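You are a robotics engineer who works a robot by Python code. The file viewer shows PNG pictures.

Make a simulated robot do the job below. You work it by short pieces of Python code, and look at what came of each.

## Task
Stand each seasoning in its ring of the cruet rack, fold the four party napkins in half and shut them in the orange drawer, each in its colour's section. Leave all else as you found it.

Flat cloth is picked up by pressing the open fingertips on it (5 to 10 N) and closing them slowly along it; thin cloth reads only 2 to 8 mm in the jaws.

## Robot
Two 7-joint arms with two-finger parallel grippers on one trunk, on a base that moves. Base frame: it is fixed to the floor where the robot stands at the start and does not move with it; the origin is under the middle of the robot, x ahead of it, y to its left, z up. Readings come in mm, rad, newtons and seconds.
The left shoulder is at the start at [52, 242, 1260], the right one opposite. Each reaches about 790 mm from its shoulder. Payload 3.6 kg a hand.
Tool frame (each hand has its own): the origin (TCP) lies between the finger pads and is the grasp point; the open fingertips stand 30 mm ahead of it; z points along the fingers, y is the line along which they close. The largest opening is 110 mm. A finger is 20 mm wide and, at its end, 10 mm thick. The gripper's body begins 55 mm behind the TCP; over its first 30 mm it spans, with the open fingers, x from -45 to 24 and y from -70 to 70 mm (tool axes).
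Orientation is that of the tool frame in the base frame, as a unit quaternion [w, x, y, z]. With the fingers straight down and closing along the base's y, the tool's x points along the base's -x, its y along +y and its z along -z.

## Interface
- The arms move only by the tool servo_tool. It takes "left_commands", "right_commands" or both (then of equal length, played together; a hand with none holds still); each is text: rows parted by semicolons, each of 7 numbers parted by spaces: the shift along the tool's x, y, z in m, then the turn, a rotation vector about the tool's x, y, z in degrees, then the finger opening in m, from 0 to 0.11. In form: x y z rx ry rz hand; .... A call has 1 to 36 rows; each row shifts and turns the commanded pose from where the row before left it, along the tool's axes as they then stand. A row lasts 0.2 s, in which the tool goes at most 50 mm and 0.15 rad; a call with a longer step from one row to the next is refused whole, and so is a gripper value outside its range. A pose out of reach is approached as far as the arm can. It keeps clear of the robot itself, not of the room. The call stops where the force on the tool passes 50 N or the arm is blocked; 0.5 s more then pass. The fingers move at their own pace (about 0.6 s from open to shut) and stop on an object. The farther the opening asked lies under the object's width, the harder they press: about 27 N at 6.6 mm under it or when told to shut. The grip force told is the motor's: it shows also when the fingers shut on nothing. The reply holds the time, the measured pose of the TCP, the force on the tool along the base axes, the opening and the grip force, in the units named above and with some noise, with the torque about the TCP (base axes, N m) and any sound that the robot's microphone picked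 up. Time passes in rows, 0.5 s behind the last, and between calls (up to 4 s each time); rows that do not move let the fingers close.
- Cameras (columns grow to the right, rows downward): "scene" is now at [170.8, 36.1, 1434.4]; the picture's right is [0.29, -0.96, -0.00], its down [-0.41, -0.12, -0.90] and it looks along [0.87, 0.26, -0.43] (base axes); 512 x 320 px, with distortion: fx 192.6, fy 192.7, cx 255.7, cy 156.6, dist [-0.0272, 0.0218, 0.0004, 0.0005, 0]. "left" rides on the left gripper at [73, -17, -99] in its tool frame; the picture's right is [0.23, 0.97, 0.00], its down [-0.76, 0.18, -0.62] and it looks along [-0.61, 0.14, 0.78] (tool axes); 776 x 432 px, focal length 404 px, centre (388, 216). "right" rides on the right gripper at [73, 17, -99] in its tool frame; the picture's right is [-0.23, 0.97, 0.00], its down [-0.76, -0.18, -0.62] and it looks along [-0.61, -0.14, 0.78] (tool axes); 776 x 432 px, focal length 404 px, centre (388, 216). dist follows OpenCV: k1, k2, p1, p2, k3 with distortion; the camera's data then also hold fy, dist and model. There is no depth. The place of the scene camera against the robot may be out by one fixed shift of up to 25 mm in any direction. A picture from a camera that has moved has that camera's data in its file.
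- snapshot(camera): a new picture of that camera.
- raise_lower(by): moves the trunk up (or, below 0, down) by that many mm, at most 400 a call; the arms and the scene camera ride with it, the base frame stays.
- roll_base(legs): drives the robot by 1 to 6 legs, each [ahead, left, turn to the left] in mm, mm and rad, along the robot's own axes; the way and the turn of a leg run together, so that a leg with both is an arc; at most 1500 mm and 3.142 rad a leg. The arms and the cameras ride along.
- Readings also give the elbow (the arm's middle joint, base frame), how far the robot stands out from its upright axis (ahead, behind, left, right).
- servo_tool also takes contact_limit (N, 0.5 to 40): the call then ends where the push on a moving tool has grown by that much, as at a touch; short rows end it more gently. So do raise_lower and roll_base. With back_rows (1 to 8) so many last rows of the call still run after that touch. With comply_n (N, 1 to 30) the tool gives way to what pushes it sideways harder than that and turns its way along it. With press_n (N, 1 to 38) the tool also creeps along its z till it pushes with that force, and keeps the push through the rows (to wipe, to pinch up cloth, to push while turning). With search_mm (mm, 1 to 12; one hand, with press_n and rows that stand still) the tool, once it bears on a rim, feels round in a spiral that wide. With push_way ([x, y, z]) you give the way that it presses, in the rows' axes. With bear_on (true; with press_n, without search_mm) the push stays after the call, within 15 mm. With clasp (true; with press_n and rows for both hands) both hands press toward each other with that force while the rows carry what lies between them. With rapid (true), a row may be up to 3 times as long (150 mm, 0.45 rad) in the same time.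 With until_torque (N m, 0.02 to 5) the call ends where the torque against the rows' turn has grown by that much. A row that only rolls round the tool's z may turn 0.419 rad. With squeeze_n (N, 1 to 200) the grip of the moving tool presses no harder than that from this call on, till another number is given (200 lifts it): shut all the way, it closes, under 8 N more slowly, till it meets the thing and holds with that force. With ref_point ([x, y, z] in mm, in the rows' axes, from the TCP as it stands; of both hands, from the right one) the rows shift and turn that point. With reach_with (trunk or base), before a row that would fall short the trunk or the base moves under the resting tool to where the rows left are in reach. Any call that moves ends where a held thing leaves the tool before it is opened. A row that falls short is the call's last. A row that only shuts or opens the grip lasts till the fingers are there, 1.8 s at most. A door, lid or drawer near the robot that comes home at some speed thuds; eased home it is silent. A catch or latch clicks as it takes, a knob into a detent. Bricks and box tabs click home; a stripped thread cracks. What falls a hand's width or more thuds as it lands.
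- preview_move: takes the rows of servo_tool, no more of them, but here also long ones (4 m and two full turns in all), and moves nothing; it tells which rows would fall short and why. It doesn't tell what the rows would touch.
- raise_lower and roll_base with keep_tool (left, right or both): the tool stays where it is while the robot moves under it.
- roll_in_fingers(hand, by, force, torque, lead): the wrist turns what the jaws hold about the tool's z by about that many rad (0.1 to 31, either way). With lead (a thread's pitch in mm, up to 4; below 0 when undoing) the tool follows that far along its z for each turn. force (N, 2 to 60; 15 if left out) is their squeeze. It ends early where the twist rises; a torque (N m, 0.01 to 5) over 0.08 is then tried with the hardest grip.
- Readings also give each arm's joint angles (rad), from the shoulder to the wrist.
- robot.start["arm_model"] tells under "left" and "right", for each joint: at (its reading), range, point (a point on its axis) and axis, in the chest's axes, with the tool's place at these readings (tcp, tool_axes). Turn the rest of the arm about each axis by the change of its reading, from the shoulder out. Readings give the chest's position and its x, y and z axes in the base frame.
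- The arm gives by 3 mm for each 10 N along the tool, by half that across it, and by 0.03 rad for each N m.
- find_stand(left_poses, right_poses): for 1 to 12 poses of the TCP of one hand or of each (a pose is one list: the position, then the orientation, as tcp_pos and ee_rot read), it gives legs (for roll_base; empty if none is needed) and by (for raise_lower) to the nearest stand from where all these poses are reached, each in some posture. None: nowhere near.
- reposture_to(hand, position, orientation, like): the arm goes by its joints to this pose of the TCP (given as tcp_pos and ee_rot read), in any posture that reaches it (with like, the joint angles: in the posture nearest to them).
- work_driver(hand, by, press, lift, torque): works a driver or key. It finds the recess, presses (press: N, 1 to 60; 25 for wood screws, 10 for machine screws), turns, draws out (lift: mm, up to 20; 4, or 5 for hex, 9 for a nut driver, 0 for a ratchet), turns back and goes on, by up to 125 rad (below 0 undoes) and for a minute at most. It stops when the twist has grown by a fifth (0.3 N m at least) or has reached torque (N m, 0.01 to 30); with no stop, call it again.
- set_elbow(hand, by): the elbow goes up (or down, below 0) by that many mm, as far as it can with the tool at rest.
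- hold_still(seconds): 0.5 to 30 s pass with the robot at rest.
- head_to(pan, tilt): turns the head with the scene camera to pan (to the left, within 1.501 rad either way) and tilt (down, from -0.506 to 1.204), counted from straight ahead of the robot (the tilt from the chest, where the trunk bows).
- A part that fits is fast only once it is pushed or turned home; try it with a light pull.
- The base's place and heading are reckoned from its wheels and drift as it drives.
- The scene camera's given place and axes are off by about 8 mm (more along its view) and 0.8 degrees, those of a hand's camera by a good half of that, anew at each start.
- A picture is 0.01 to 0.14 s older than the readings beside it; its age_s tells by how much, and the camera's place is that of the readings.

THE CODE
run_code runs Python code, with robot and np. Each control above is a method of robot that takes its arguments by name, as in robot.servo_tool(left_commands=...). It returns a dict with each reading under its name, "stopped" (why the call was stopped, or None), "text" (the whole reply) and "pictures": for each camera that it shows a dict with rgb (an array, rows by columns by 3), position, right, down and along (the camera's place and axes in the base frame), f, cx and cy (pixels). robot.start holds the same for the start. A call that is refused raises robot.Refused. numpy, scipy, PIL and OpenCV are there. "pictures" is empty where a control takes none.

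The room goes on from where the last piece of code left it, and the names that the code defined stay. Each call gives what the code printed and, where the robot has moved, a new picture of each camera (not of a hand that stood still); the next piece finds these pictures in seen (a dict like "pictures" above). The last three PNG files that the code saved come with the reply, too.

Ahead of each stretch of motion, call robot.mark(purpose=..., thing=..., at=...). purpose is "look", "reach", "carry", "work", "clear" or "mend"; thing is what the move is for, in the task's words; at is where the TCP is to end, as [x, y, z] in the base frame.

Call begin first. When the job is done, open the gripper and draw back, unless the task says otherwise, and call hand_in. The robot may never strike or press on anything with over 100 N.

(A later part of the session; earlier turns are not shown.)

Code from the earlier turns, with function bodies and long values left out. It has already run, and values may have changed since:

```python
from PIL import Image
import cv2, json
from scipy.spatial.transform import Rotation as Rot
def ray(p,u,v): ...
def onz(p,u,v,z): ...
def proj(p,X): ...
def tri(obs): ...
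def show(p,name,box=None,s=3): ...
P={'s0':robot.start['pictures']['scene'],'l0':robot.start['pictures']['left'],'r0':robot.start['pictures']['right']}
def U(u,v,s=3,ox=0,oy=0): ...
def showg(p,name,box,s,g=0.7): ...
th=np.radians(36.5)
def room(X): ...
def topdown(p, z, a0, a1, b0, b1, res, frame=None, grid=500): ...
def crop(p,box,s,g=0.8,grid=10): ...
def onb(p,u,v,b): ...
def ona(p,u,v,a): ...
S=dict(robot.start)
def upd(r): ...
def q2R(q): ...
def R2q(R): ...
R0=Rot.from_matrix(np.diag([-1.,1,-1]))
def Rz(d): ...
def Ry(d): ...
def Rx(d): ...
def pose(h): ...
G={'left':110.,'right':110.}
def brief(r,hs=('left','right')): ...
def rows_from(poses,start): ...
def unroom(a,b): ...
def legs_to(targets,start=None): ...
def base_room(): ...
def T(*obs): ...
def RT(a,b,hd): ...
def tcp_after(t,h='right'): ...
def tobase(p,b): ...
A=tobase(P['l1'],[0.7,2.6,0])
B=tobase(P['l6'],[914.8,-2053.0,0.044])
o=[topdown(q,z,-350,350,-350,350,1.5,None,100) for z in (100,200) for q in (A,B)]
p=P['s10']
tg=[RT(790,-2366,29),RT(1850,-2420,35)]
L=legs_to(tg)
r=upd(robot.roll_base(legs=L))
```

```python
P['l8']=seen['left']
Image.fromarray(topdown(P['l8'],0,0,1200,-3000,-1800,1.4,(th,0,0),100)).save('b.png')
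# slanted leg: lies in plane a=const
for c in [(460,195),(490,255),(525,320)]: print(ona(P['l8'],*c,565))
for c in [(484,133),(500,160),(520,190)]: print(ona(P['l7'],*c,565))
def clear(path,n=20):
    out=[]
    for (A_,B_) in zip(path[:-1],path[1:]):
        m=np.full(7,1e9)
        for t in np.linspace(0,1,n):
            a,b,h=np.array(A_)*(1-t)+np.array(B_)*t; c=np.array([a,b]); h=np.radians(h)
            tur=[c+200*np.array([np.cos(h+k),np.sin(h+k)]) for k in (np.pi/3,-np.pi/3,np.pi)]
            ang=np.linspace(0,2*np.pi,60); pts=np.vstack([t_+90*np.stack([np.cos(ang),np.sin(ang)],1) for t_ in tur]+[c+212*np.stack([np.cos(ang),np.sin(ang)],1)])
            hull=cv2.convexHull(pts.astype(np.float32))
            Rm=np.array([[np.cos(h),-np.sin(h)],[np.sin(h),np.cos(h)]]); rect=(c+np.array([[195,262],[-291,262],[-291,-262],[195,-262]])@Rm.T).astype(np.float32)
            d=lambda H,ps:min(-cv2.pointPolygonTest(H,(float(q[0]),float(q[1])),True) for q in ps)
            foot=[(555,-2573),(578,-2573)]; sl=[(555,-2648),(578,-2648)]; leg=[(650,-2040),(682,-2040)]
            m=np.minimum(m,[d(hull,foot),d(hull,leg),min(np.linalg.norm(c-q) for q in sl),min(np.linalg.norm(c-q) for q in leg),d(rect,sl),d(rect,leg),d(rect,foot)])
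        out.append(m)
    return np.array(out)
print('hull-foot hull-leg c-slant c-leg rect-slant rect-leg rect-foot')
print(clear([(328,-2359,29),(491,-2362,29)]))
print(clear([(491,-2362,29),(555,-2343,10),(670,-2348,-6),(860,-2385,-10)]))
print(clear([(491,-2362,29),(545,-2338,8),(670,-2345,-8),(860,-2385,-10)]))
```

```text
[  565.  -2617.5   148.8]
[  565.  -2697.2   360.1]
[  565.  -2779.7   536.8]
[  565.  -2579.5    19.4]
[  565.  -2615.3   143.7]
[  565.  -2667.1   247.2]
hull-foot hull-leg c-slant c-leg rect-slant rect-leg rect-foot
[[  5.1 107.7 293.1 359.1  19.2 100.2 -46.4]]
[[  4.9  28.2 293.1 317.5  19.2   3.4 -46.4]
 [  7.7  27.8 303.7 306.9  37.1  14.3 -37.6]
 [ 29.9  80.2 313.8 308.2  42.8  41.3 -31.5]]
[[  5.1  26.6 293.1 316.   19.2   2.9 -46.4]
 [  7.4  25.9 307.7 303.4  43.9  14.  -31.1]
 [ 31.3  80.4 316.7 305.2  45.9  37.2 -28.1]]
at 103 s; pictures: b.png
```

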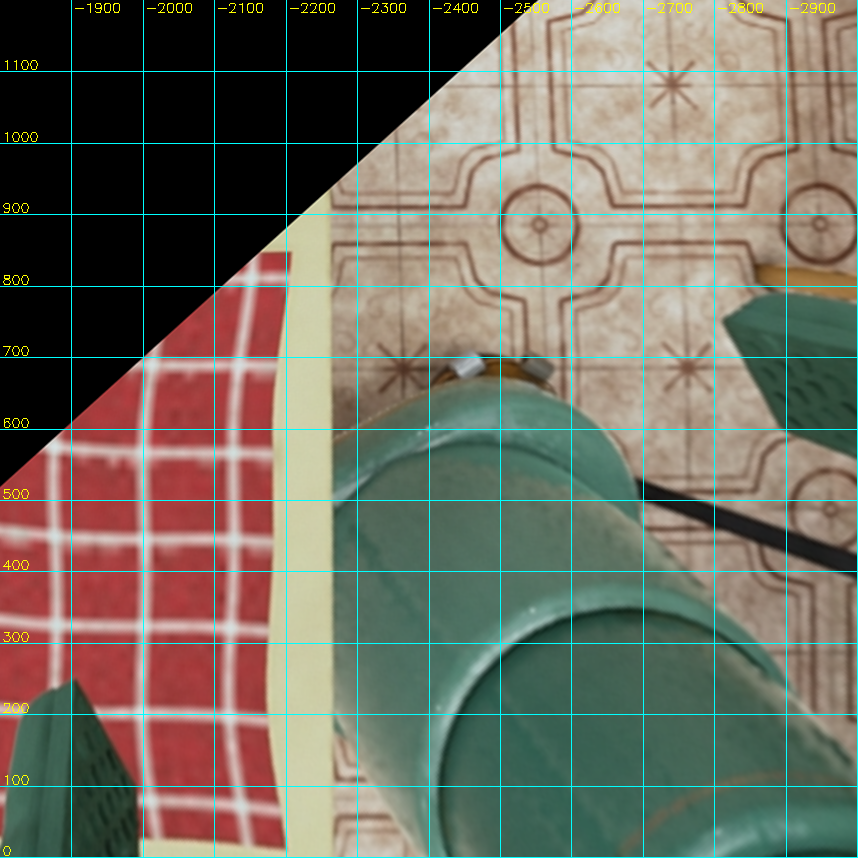

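```python
tg=[RT(555,-2343,10),RT(670,-2348,-6),RT(900,-2390,-8),RT(1850,-2420,25)]
robot.mark(purpose='mend',thing='way round to the table\'s front',at=tcp_after(tg[-1]))
L=legs_to(tg); print(L)
r=upd(robot.roll_base(legs=L)); brief(r,()); print(base_room())
P['s13']=robot.snapshot(camera='scene')['pictures']['scene']
show(P['s13'],'a.png')
```

```text
[[67.1, -3.8, -0.3304], [115.1, -9.0, -0.2793], [233.4, -13.7, -0.0349], [948.2, -172.5, 0.576]]
t 160.1 stopped: None base [2943.4, -839.2, 1.063] out [621.0, 308.0, 362.0, 485.0]
  >> stops so far: 3
(np.float64(1866.8970008989918), np.float64(-2425.3980679538668), np.float64(24.405413622406506))
at 160 s; pictures: scene, right, left, a.png
```

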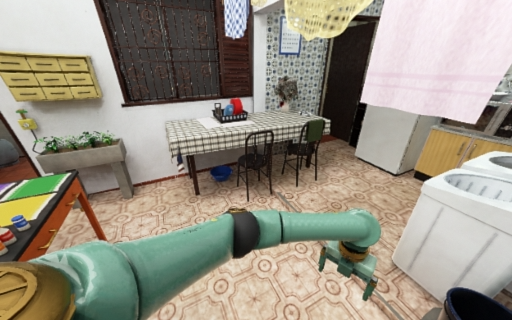

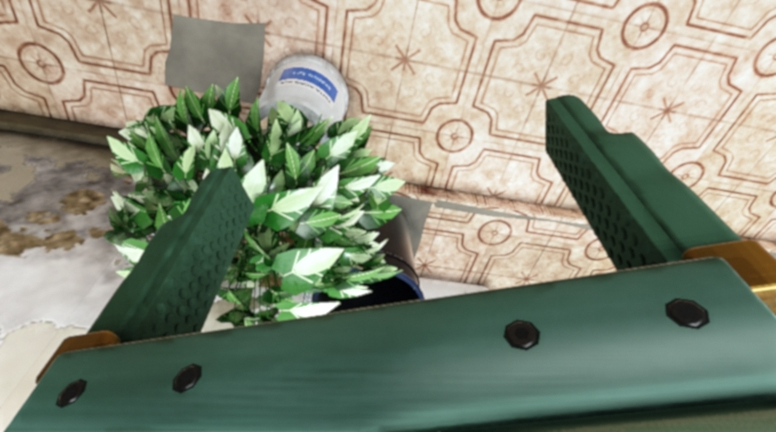

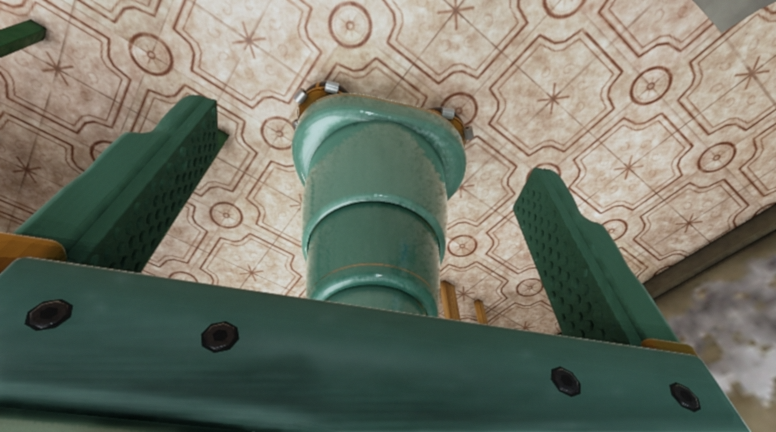

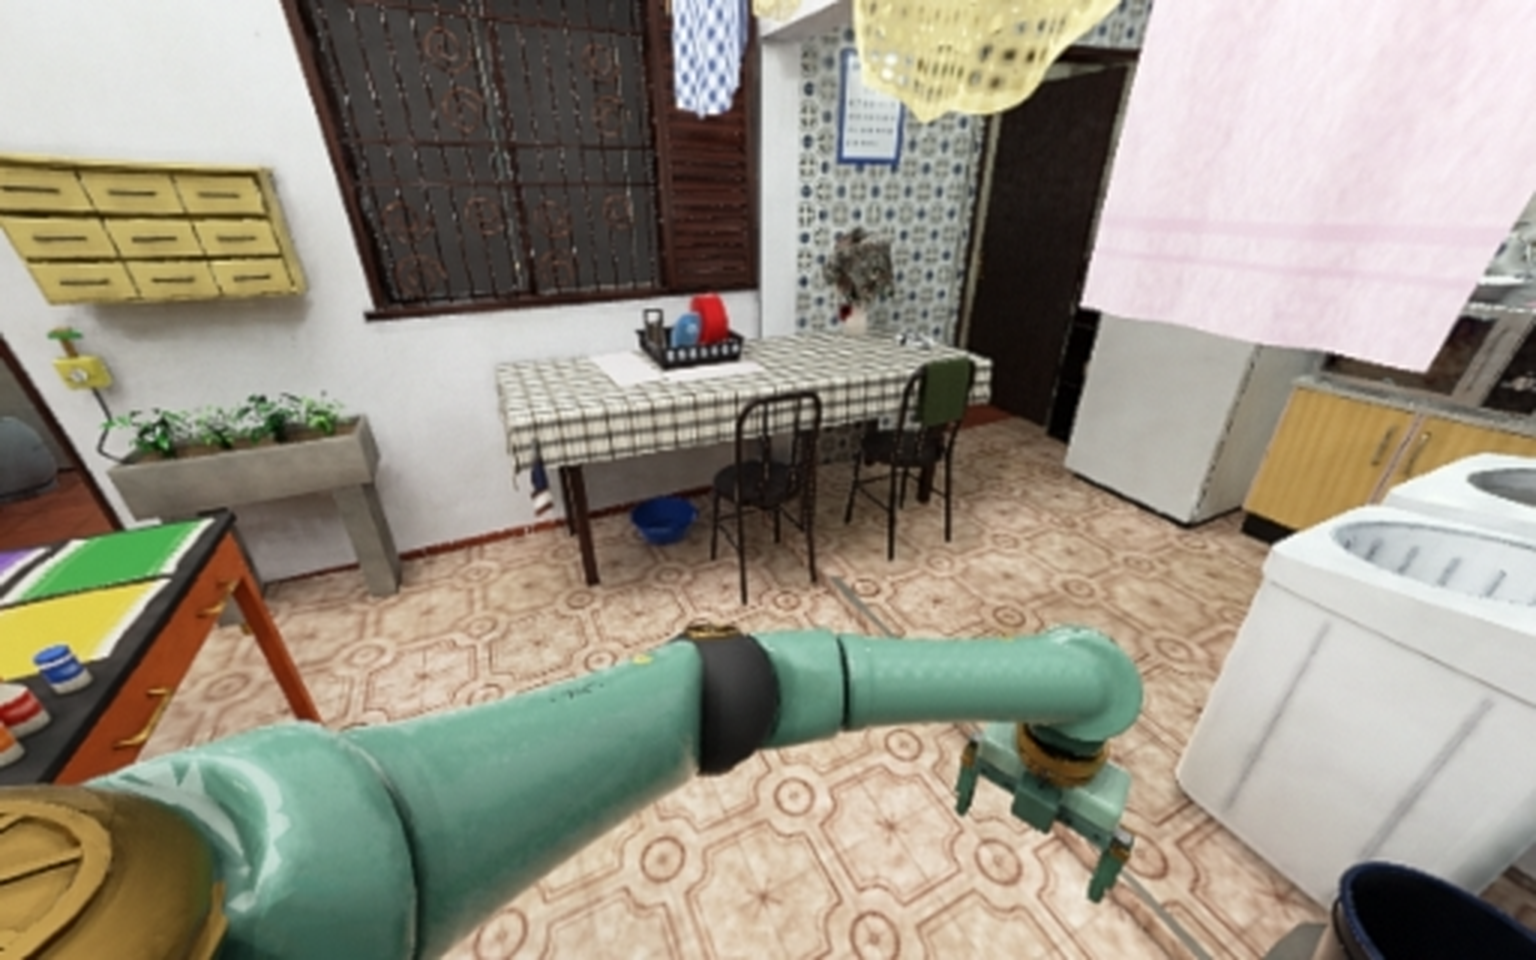

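```python
tg=[RT(2120,-2180,62),RT(2150,-1500,125),RT(1950,-1080,180)]
robot.mark(purpose='reach',thing='seasonings and cruet rack',at=tcp_after(tg[-1]))
r=upd(robot.raise_lower(by=-180,keep_tool='both')); brief(r)
r=upd(robot.head_to(pan=0.0,tilt=0.75))
L=legs_to(tg); print(L)
r=upd(robot.roll_base(legs=L)); brief(r); print(base_room())
P['s14']=robot.snapshot(camera='scene')['pictures']['scene']
show(P['s14'],'a.png')
```

```text
t 163.3 stopped: None base [2943.4, -839.2, 1.063] out [621.0, 308.0, 402.0, 528.0]
  left [3109.0, -335.3, 1015.0] [-0.001, 0.862, 0.508, 0.005] F [0.0, 0.1, -0.1] w 110.0 gf 0.2 
    q [1.464, 0.37, -1.269, 1.449, 2.135, -2.208, -1.33] elb [2824.6, -376.5, 1211.5]
  right [3405.6, -539.4, 989.1] [-0.001, -0.505, 0.863, -0.001] F [-0.5, 0.3, 0.4] w 109.9 gf 0.1 
    q [1.778, 0.841, -1.813, 1.719, -2.026, 1.693, -2.791] elb [3476.9, -816.2, 1282.5]
  >> stops so far: 3
[[358.9, 5.7, 0.6561], [712.2, -75.2, 1.0996], [386.0, -291.2, 0.9599]]
t 251.7 stopped: None base [2205.6, 292.8, -2.517] out [621.0, 327.0, 402.0, 527.0]
  left [1843.5, -92.2, 1015.5] [-0.004, -0.307, 0.952, 0.002] F [-1.4, -0.4, 1.3] w 110.0 gf 0.0 
    q [1.463, 0.37, -1.267, 1.447, 2.133, -2.208, -1.33] elb [2115.5, -176.7, 1208.3]
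  right [1661.7, 218.2, 987.5] [-0.002, 0.952, 0.305, 0.002] F [0.2, -0.3, -0.2] w 109.9 gf 0.0 
    q [1.778, 0.841, -1.813, 1.717, -2.026, 1.691, -2.791] elb [1715.7, 499.1, 1282.0]
  >> stops so far: 3
  >> cut short: leg 2
(np.float64(1947.150803738127), np.float64(-1076.571849670037), np.float64(-180.7134770344282))
at 252 s; pictures: scene, right, left, a.png
```

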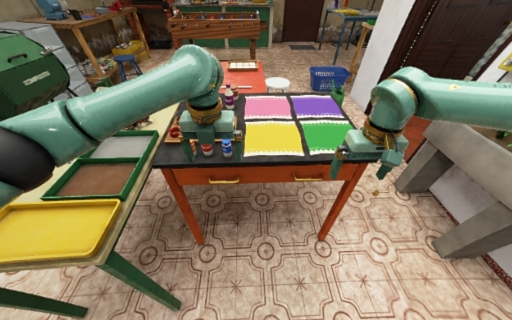

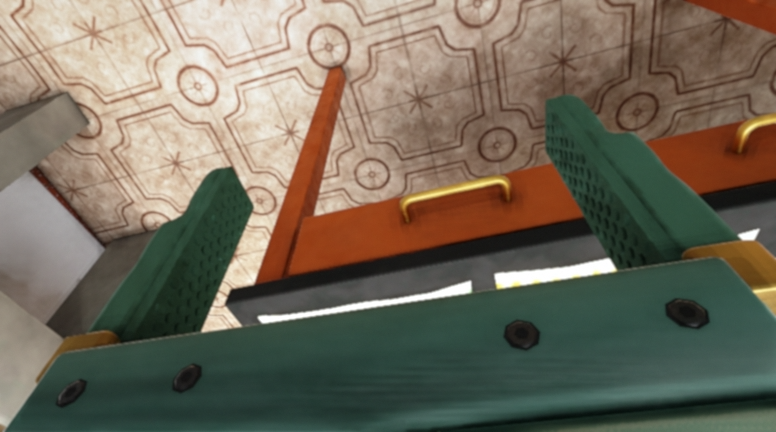

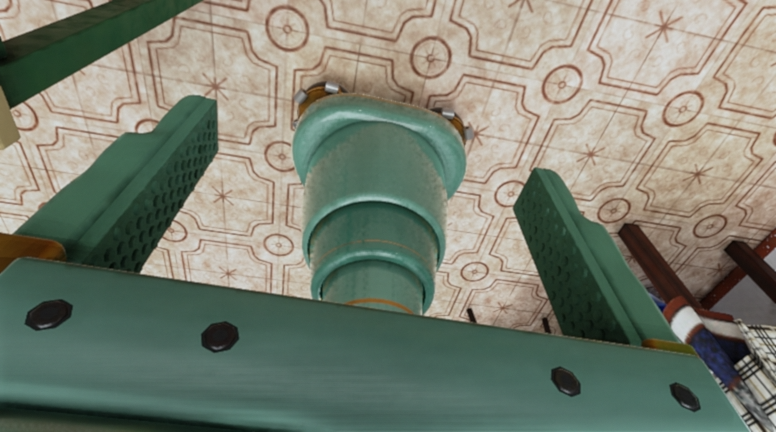

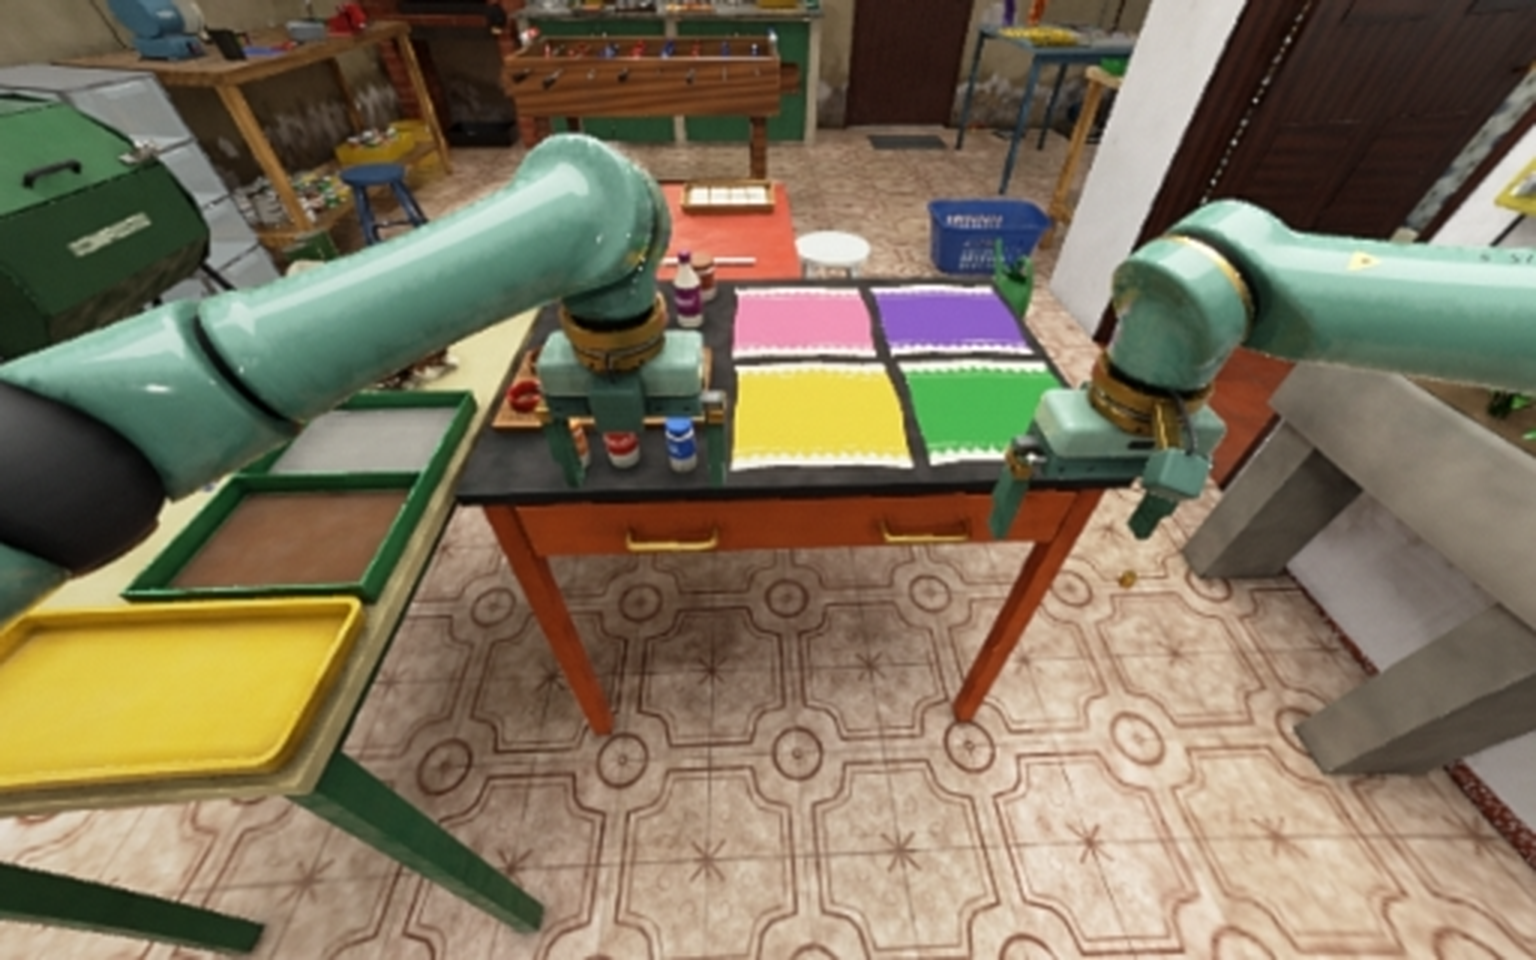

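```python
P['r9']=seen['right']; P['l9']=seen['left']
Image.fromarray(crop(P['s14'],(140,80,400,200),6)).save('a.png')
Image.fromarray(crop(P['r9'],(200,100,776,340),2.7,grid=20)).save('b.png')
print('green corner',T(('s14',*U(929,463)),('r9',471,282)))
print('yellow corner',T(('s14',*U(913,467)),('r9',495,274)))
print('yellow corner L',T(('s14',*U(731,470)),('r9',756,229)))
print('handle R inner',T(('s14',*U(886,537)),('r9',503,181)))
print('handle R outer',T(('s14',*U(968,536)),('r9',405,201)))
print('handle L inner',T(('s14',*U(715,546)),('r9',744,126)))
print('legs',room(onz(P['s14'],*U(603,733),0)),room(onz(P['s14'],*U(964,721),0)),room(onz(P['r9'],336,68,0)))
```

```text
green corner (array([1179.3, -836.3,  776.4]), [5.4, 5.4])
yellow corner (array([1193.2, -863.1,  782.4]), [4.9, 4.9])
yellow corner L (array([ 1193.1, -1120.9,   780.1]), [4.4, 4.4])
handle R inner (array([1249. , -896.5,  694.9]), [5.9, 5.9])
handle R outer (array([1258.7, -781.9,  707.6]), [5.4, 5.4])
handle L inner (array([ 1261.3, -1144.5,   696.8]), [3.5, 3.5])
legs [ 1231.3 -1448.      0. ] [1213.9 -611.8    0. ] [1224.4 -606.9    0. ]
at 252 s; pictures: a.png, b.png
```

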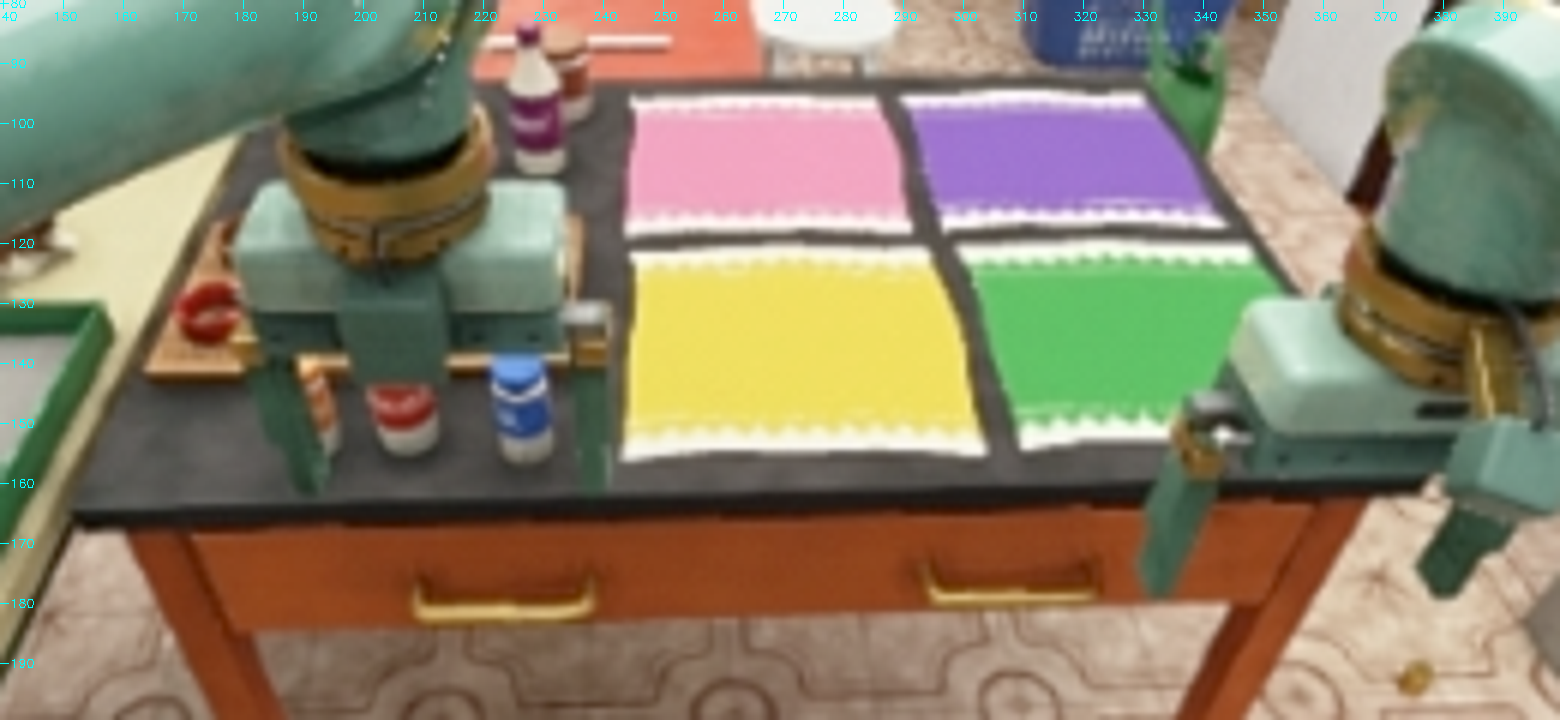

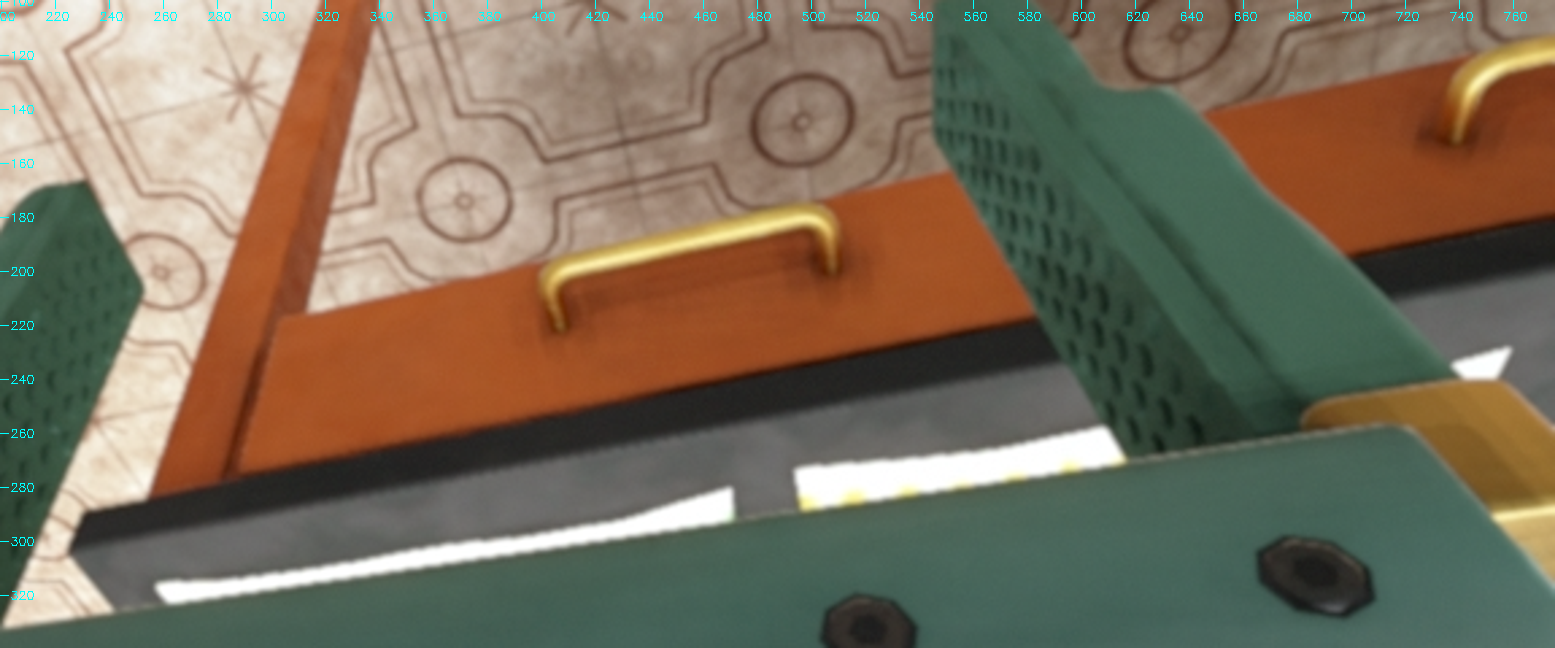

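```python
p=P['s14']
E=[onz(p,*c,780) for c in [(152.5,164.7),(365,159.7)]]; E2=[onz(P['r9'],*c,780) for c in [(226,304),(592,234)]]
for e in (E,E2):
    d=e[0]-e[1]; print([room(x) for x in e], np.degrees(np.arctan2(d[1],d[0])))
print('back',[room(onz(p,*c,780)) for c in [(331,91.5),(245,93),(181,100)]])
thW=th+np.pi+np.radians(-1.3)
OW=np.array([*unroom(1240,-1030),0.])
def toW(X): return Rz(-np.degrees(thW)).apply(np.array(X,float)-OW)
def frW(X): return Rz(np.degrees(thW)).apply(np.array(X,float))+OW
def RW(yaw=0,pitch=0,roll=0):
    # fingers down, camera on the robot's side; pitch>0 tips the fingers forward
    return Rz(np.degrees(thW))*Rz(yaw)*Rx(roll)*Ry(-pitch)*R0
def baseW():
    x,y,h=S['robot x, y, heading']; q=toW([x,y,0]); return np.array([q[0],q[1],(np.degrees(h-thW)+180)%360-180])
def WT(x,y,hd):
    q=frW([x,y,0]); h0=S['robot x, y, heading'][2]; h=thW+np.radians(hd); h=h0+((h-h0+np.pi)%(2*np.pi)-np.pi); return (q[0],q[1],h)
def tdW(p,z,x0,x1,y0,y1,res,grid=50): return topdown(p,z,x0,x1,y0,y1,res,(thW,OW[0],OW[1]),grid)
print(baseW())
Image.fromarray(tdW(p,780,-500,700,-600,800,1.1,100)).save('a.png')
for pos in ([480,190,880],[400,300,950],[50,200,850]):
    f=robot.find_stand(left_poses=[[*frW(pos),*R2q(RW())]]); print(pos,f['legs'],f['by'])
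```

```text
[array([ 1232.3, -1492.5,   780. ]), array([1213.6, -607.9,  780. ])] -52.292162498332424
[array([1223.5, -555.6,  780. ]), array([1232.2, -961.8,  780. ])] 127.73241321576566
back [array([ 553.7, -553.5,  780. ]), array([  572.2, -1131.5,   780. ]), array([  664. , -1530.1,   780. ])]
[-708.    30.5    0.6]
[480, 190, 880] None None
[400, 300, 950] None None
[50, 200, 850] None None
at 252 s; pictures: scene, a.png
```

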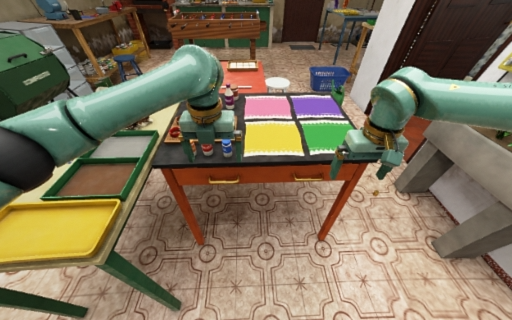

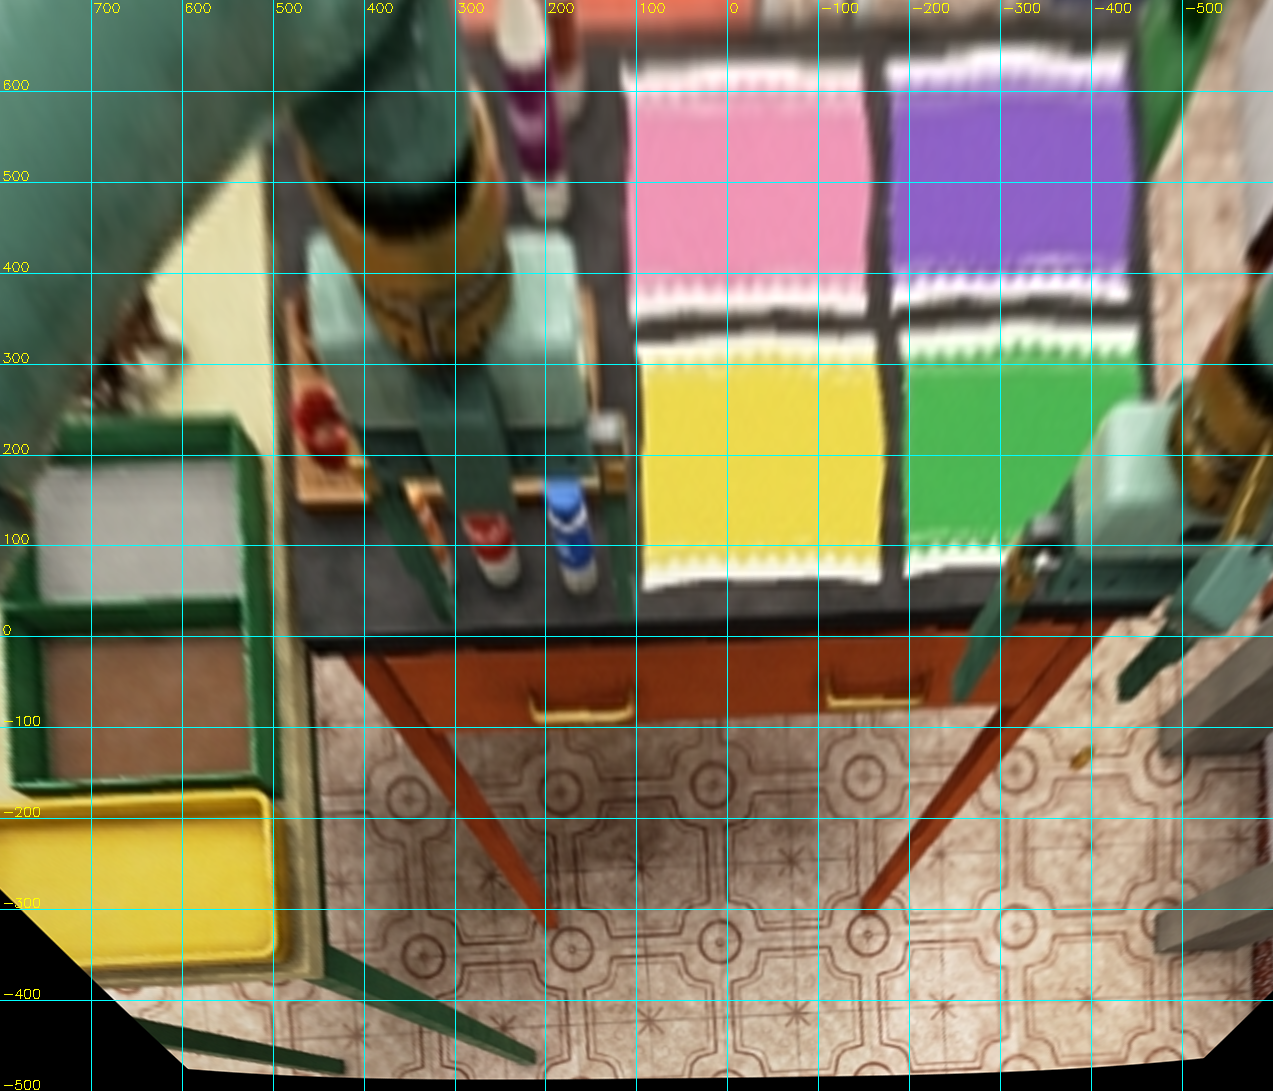

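```python
thW=th+np.pi+np.radians(1.22)
OW=np.array([*unroom(1230,-1028),0.])
print(baseW())
def fs(l=None,r=None):
    kw={}
    if l: kw['left_poses']=[[float(v) for v in [*frW(p_),*R2q(R_)]] for p_,R_ in l]
    if r: kw['right_poses']=[[float(v) for v in [*frW(p_),*R2q(R_)]] for p_,R_ in r]
    f=robot.find_stand(**kw); return f['legs'],f['by']
print(robot.find_stand(left_poses=[S['left_tcp_pos']+S['left_ee_rot']])['text'])
for pos in ([-200,200,900],[-100,200,850],[0,200,850],[50,200,850],[200,200,850],[480,190,880]):
    print(pos,fs([(pos,RW())]))
```

```text
[-716.    63.8   -1.9]
legs: []
by: -100.0
[-200, 200, 900] ([], -100.0)
[-100, 200, 850] ([], -300.0)
[0, 200, 850] ([], -300.0)
[50, 200, 850] (None, None)
[200, 200, 850] (None, None)
[480, 190, 880] (None, None)
at 252 s; pictures: scene
```

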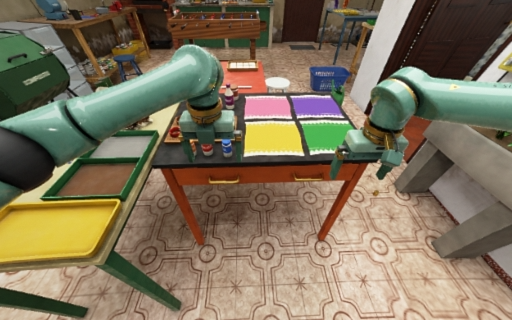

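```python
AM=robot.start['arm_model']
def fk_chest(h,q):
    m=AM[h]; R=np.eye(3); t=np.zeros(3); pts=[]
    for i in range(7):
        ax=np.array(m['axis'][i]); ax=ax/np.linalg.norm(ax); pt=np.array(m['point'][i])
        pts.append(R@pt+t)
        Ri=Rot.from_rotvec(ax*(q[i]-m['at'][i])).as_matrix()
        t=R@(pt-Ri@pt)+t; R=R@Ri
    return R@np.array(m['tcp'])+t, R@np.array(m['tool_axes']).T, np.array(pts)
def chest(): return np.array(S['chest position']), np.array(S['chest axes']).T
def chest_rel():
    x,y,h=S['robot x, y, heading']; c,A=chest(); R=Rz(-np.degrees(h))
    cc=R.apply(c-[x,y,0]); xa=R.apply(A[:,0]); return cc, np.degrees(np.arcsin(-xa[2])), np.degrees(np.arctan2(xa[1],xa[0]))
print(chest_rel(), S['trunk travel left (down, up)'])
for h in('left','right'):
    p_,R_,pts=fk_chest(h,S[h+'_joint angles']); c,A=chest(); print(c+A@p_, S[h+'_tcp_pos'], np.degrees((Rot.from_matrix(A@R_).inv()*pose(h)[1]).magnitude()))
    p_,R_,pts=fk_chest(h,np.zeros(7)); print('zero',p_,'\n',pts)
    print(np.linalg.norm(pts[3]-pts[1]),np.linalg.norm(pts[5]-pts[3]),np.linalg.norm(p_-pts[5]))
p,R=pose('left')
def prev(h,tp,tR):
    p,R=pose(h); rows=rows_from([(tp,tR,110)],(p,R)); return robot.preview_move(**{h+'_commands':';'.join(rows)})['text']
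for pos in ([-100,200,850],[-50,300,850],[0,300,850],[50,300,850],[100,300,850]):
    print(pos,prev('left',frW(pos),R))
```

```text
(array([  31.3,    1.7, 1205.1]), np.float64(5.065814865602371), np.float64(-0.09705534431713032)) [-376.0, 387.0]
[1843.   -93.4 1015.9] [1843.5, -92.2, 1015.5] 0.25963099524777095
zero [  19.8  241.7 -789.8] 
 [[  19.3  173.8    0.2]
 [  19.3  241.8    0.2]
 [  19.4  241.8  -93.4]
 [  48.7  241.8 -311.8]
 [  19.6  241.8 -403.9]
 [  19.7  241.7 -599.8]
 [  19.7  241.7 -654.9]]
313.3637027710503 289.51110098928194 189.9622000256779
[1661.3  217.8  989. ] [1661.7, 218.2, 987.5] 0.20669118290456673
zero [  19.9 -241.8 -789.7] 
 [[  19.3 -173.6    0.2]
 [  19.3 -241.6    0.2]
 [  19.4 -241.6  -93.4]
 [  48.7 -241.7 -311.7]
 [  19.6 -241.6 -403.9]
 [  19.7 -241.7 -599.7]
 [  19.7 -241.7 -654.7]]
313.2928457349478 289.4651694506052 189.9622396234368
[-100, 200, 850] every row is in reach
[-50, 300, 850] left hand would fall short: row 1 (row 1: the arm is stretched; short by 38.0 mm and 0.0 rad; the last pose is in reach with the trunk moved by -150.0 mm; with reach_with the robot looks for a place from which the rows are in reach)
[0, 300, 850] left hand would fall short: row 1 (row 1: the arm is stretched; short by 100.0 mm and 0.0 rad; the last pose is in reach with the trunk moved by -300.0 mm; with reach_with the robot looks for a place from which the rows are in reach)
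[50, 300, 850] left hand would fall short: row 1 (row 1: the arm is stretched; short by 155.0 mm and 0.0 rad; the last pose is in reach with the trunk moved by -350.0 mm; with reach_with the robot looks for a place from which the rows are in reach)
[100, 300, 850] left hand would fall short: row 1 (row 1: the arm is stretched; short by 206.0 mm and 0.0 rad; no clear posture reaches the last pose from here; it does with the base 200.0 mm ahead and 0.0 to the left and the trunk moved by -150.0; with reach_with the robot looks for a place from which the rows are in reach)
at 252 s; pictures: scene
```

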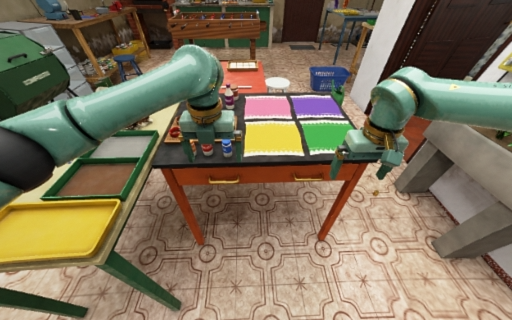

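```python
def plan(start,wps,v=46.,w=0.14,win=1.6):
    # wps: (pos, R, grip[, speed mm/row]) in the base frame; corners are rounded, ends eased
    p0,R0_,g0=start; segs=[]; p,R,g=np.array(p0,float),R0_,g0; t=0
    for wp in wps:
        p2=np.array(wp[0],float) if wp[0] is not None else p; R2=wp[1] if wp[1] is not None else R; g2=wp[2] if wp[2] is not None else g
        vv=wp[3] if len(wp)>3 else v
        om=(R.inv()*R2).as_rotvec(); L=max(np.linalg.norm(p2-p)/vv,np.linalg.norm(om)/w,abs(g2-g)/35,0.3)
        segs.append((t,L,p2-p,om,g2-g)); t+=L; p,R,g=p2,R2,g2
    Tt=t+win; n=int(np.ceil(Tt-1e-6)); out=[]
    for k in range(1,n+1):
        tt=k*Tt/n; ts=tt-np.linspace(0,win,21)
        p,R,g=np.array(p0,float),R0_,g0
        for (t0,L,dp,om,dg) in segs:
            s=np.clip((ts-t0)/L,0,1).mean(); p=p+s*dp; R=R*Rot.from_rotvec(s*om); g=g+s*dg
        out.append((p,R,g))
    return out
CMD={}
def cur(h):
    return pose(h)
def mk(h,wps,**kw):
    p,R=cur(h); wps=[(frW(w_[0]) if w_[0] is not None else None,*w_[1:]) for w_ in wps]
    ps=plan((p,R,G[h]),wps,**kw); return ps,rows_from(ps,(p,R))
def tcpW(h): return toW(S[h+'_tcp_pos'])
def st(r,hs):
    print('t',r.get('time_s'),'stopped:',r.get('stopped'),'baseW',baseW())
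    for h in hs:
        Rm=(Rz(-np.degrees(thW))*pose(h)[1]*R0.inv()).as_euler('ZXY',degrees=True)*[1,1,-1]
        print(' ',h,'W',tcpW(h),'yaw,roll,pitch',Rm,'F',Rz(-np.degrees(thW)).apply(r[h+'_contact_force']),'w',r[h+'_grip_width'],'gf',r[h+'_grip_force'],'\n    q',r[h+'_joint angles'],'elbW',toW(r[h+'_elbow']))
    known=set(robot.start.keys())|{'stops so far'}
    for l in r['text'].split('\n'):
        if l.split(':')[0] not in known: print('  >>',l)
def go(h,wps,purpose=None,thing=None,check=True,dry=False,quiet=False,pl={},**kw):
    ps,rows=mk(h,wps,**pl)
    if check or dry:
        t=robot.preview_move(**{h+'_commands':';'.join(rows[:36])})['text']
        if dry: print(len(rows),'rows:',t); return
        if 'every row is in reach' not in t: print('NOT MOVED:',t); raise RuntimeError('reach')
    if purpose: robot.mark(purpose=purpose,thing=thing,at=[float(x) for x in ps[-1][0]])
    for i in range(0,len(rows),36):
        r=upd(robot.servo_tool(**{h+'_commands':';'.join(rows[i:i+36])},**kw))
        if r['stopped']: break
    G[h]=ps[-1][2]
    if not quiet or r['stopped']: st(r,[h])
    return r
def snap(c,name):
    P[name]=robot.snapshot(camera=c)['pictures'][c]; return P[name]
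b=baseW(); print(b, tcpW('left'))
def relW(x,y,z): return np.array([b[0],b[1],0])+Rz(b[2]).apply([x,y,z])
wps=[(relW(435,150,1020),RW(b[2]-90),100),(relW(350,200,1020),RW(b[2]),90)]
print('yaw now',(Rz(-np.degrees(thW))*pose('left')[1]*R0.inv()).as_euler('ZXY',degrees=True))
go('left',wps,dry=True)
wps2=[(relW(435,150,1020),RW(b[2]+90),100),(relW(350,200,1020),RW(b[2]),90)]
go('left',wps2,dry=True)
```

```text
[-716.    63.8   -1.9] [-194.   146.8 1015.5]
yaw now [178.    0.4   0.4]
25 rows: every row is in reach
25 rows: left hand would fall short: row 20, 21, 22, 23, 24 (row 20: joint 6, 7 at its end (1 is at the shoulder); short by 8.0 mm and 0.14 rad; another posture of the arm reaches the last pose; with reach_with the robot looks for a place from which the rows are in reach)
at 252 s; pictures: scene
```

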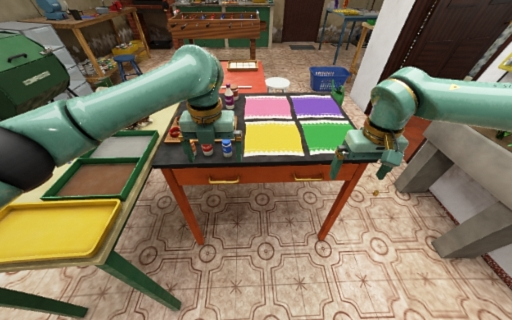

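```python
go('left',wps,'reach','near seasonings')
tg=[WT(-350,60,0)]
robot.mark(purpose='reach',thing='near seasonings',at=tcp_after(tg[-1],'left'))
r=upd(robot.roll_base(legs=legs_to(tg))); st(r,['left','right'])
snap('left','a1'); snap('scene','sa1'); snap('right','ra1')
show(P['a1'],'a.png',None,2)
show(P['sa1'],'b.png')
```

```text
t 257.8 stopped: stopped in row 25 (left hand): the arm was blocked; the commanded pose is now the measured one baseW [-715.8   63.9   -1.9]
  left W [-371.1  249.   966.1] yaw,roll,pitch [-1.3 -0.6 -3. ] F [ 0.4  0.1 -0.5] w 89.8 gf 0.0 
    q [1.831, 0.89, -1.937, 2.288, 2.019, -1.578, 1.854] elbW [-435.8  520.6 1285.5]
  >> left joints allow a turn about the tool's z of: [5.411, -1.222]
  >> stopped in row 25 (left hand): the arm was blocked; the commanded pose is now the measured one
t 277.4 stopped: None baseW [-356.2   64.2    0. ]
  left W [-19.3 255.6 965.8] yaw,roll,pitch [ 0.5 -0.7 -3. ] F [-0.1 -0.1 -0.2] w 89.8 gf 0.1 
    q [1.827, 0.892, -1.937, 2.292, 2.016, -1.576, 1.854] elbW [ -88.2  528.9 1285.1]
  right W [ 126.  -198.   931.6] yaw,roll,pitch [-0.4 -0.1 -0.1] F [ 0.4 -0.  -1.3] w 109.9 gf 0.0 
    q [1.662, 0.833, -1.829, 1.705, -2.068, 1.573, -2.728] elbW [ -74.3 -393.5 1253. ]
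at 277 s; pictures: scene, right, left, a.png, b.png
```

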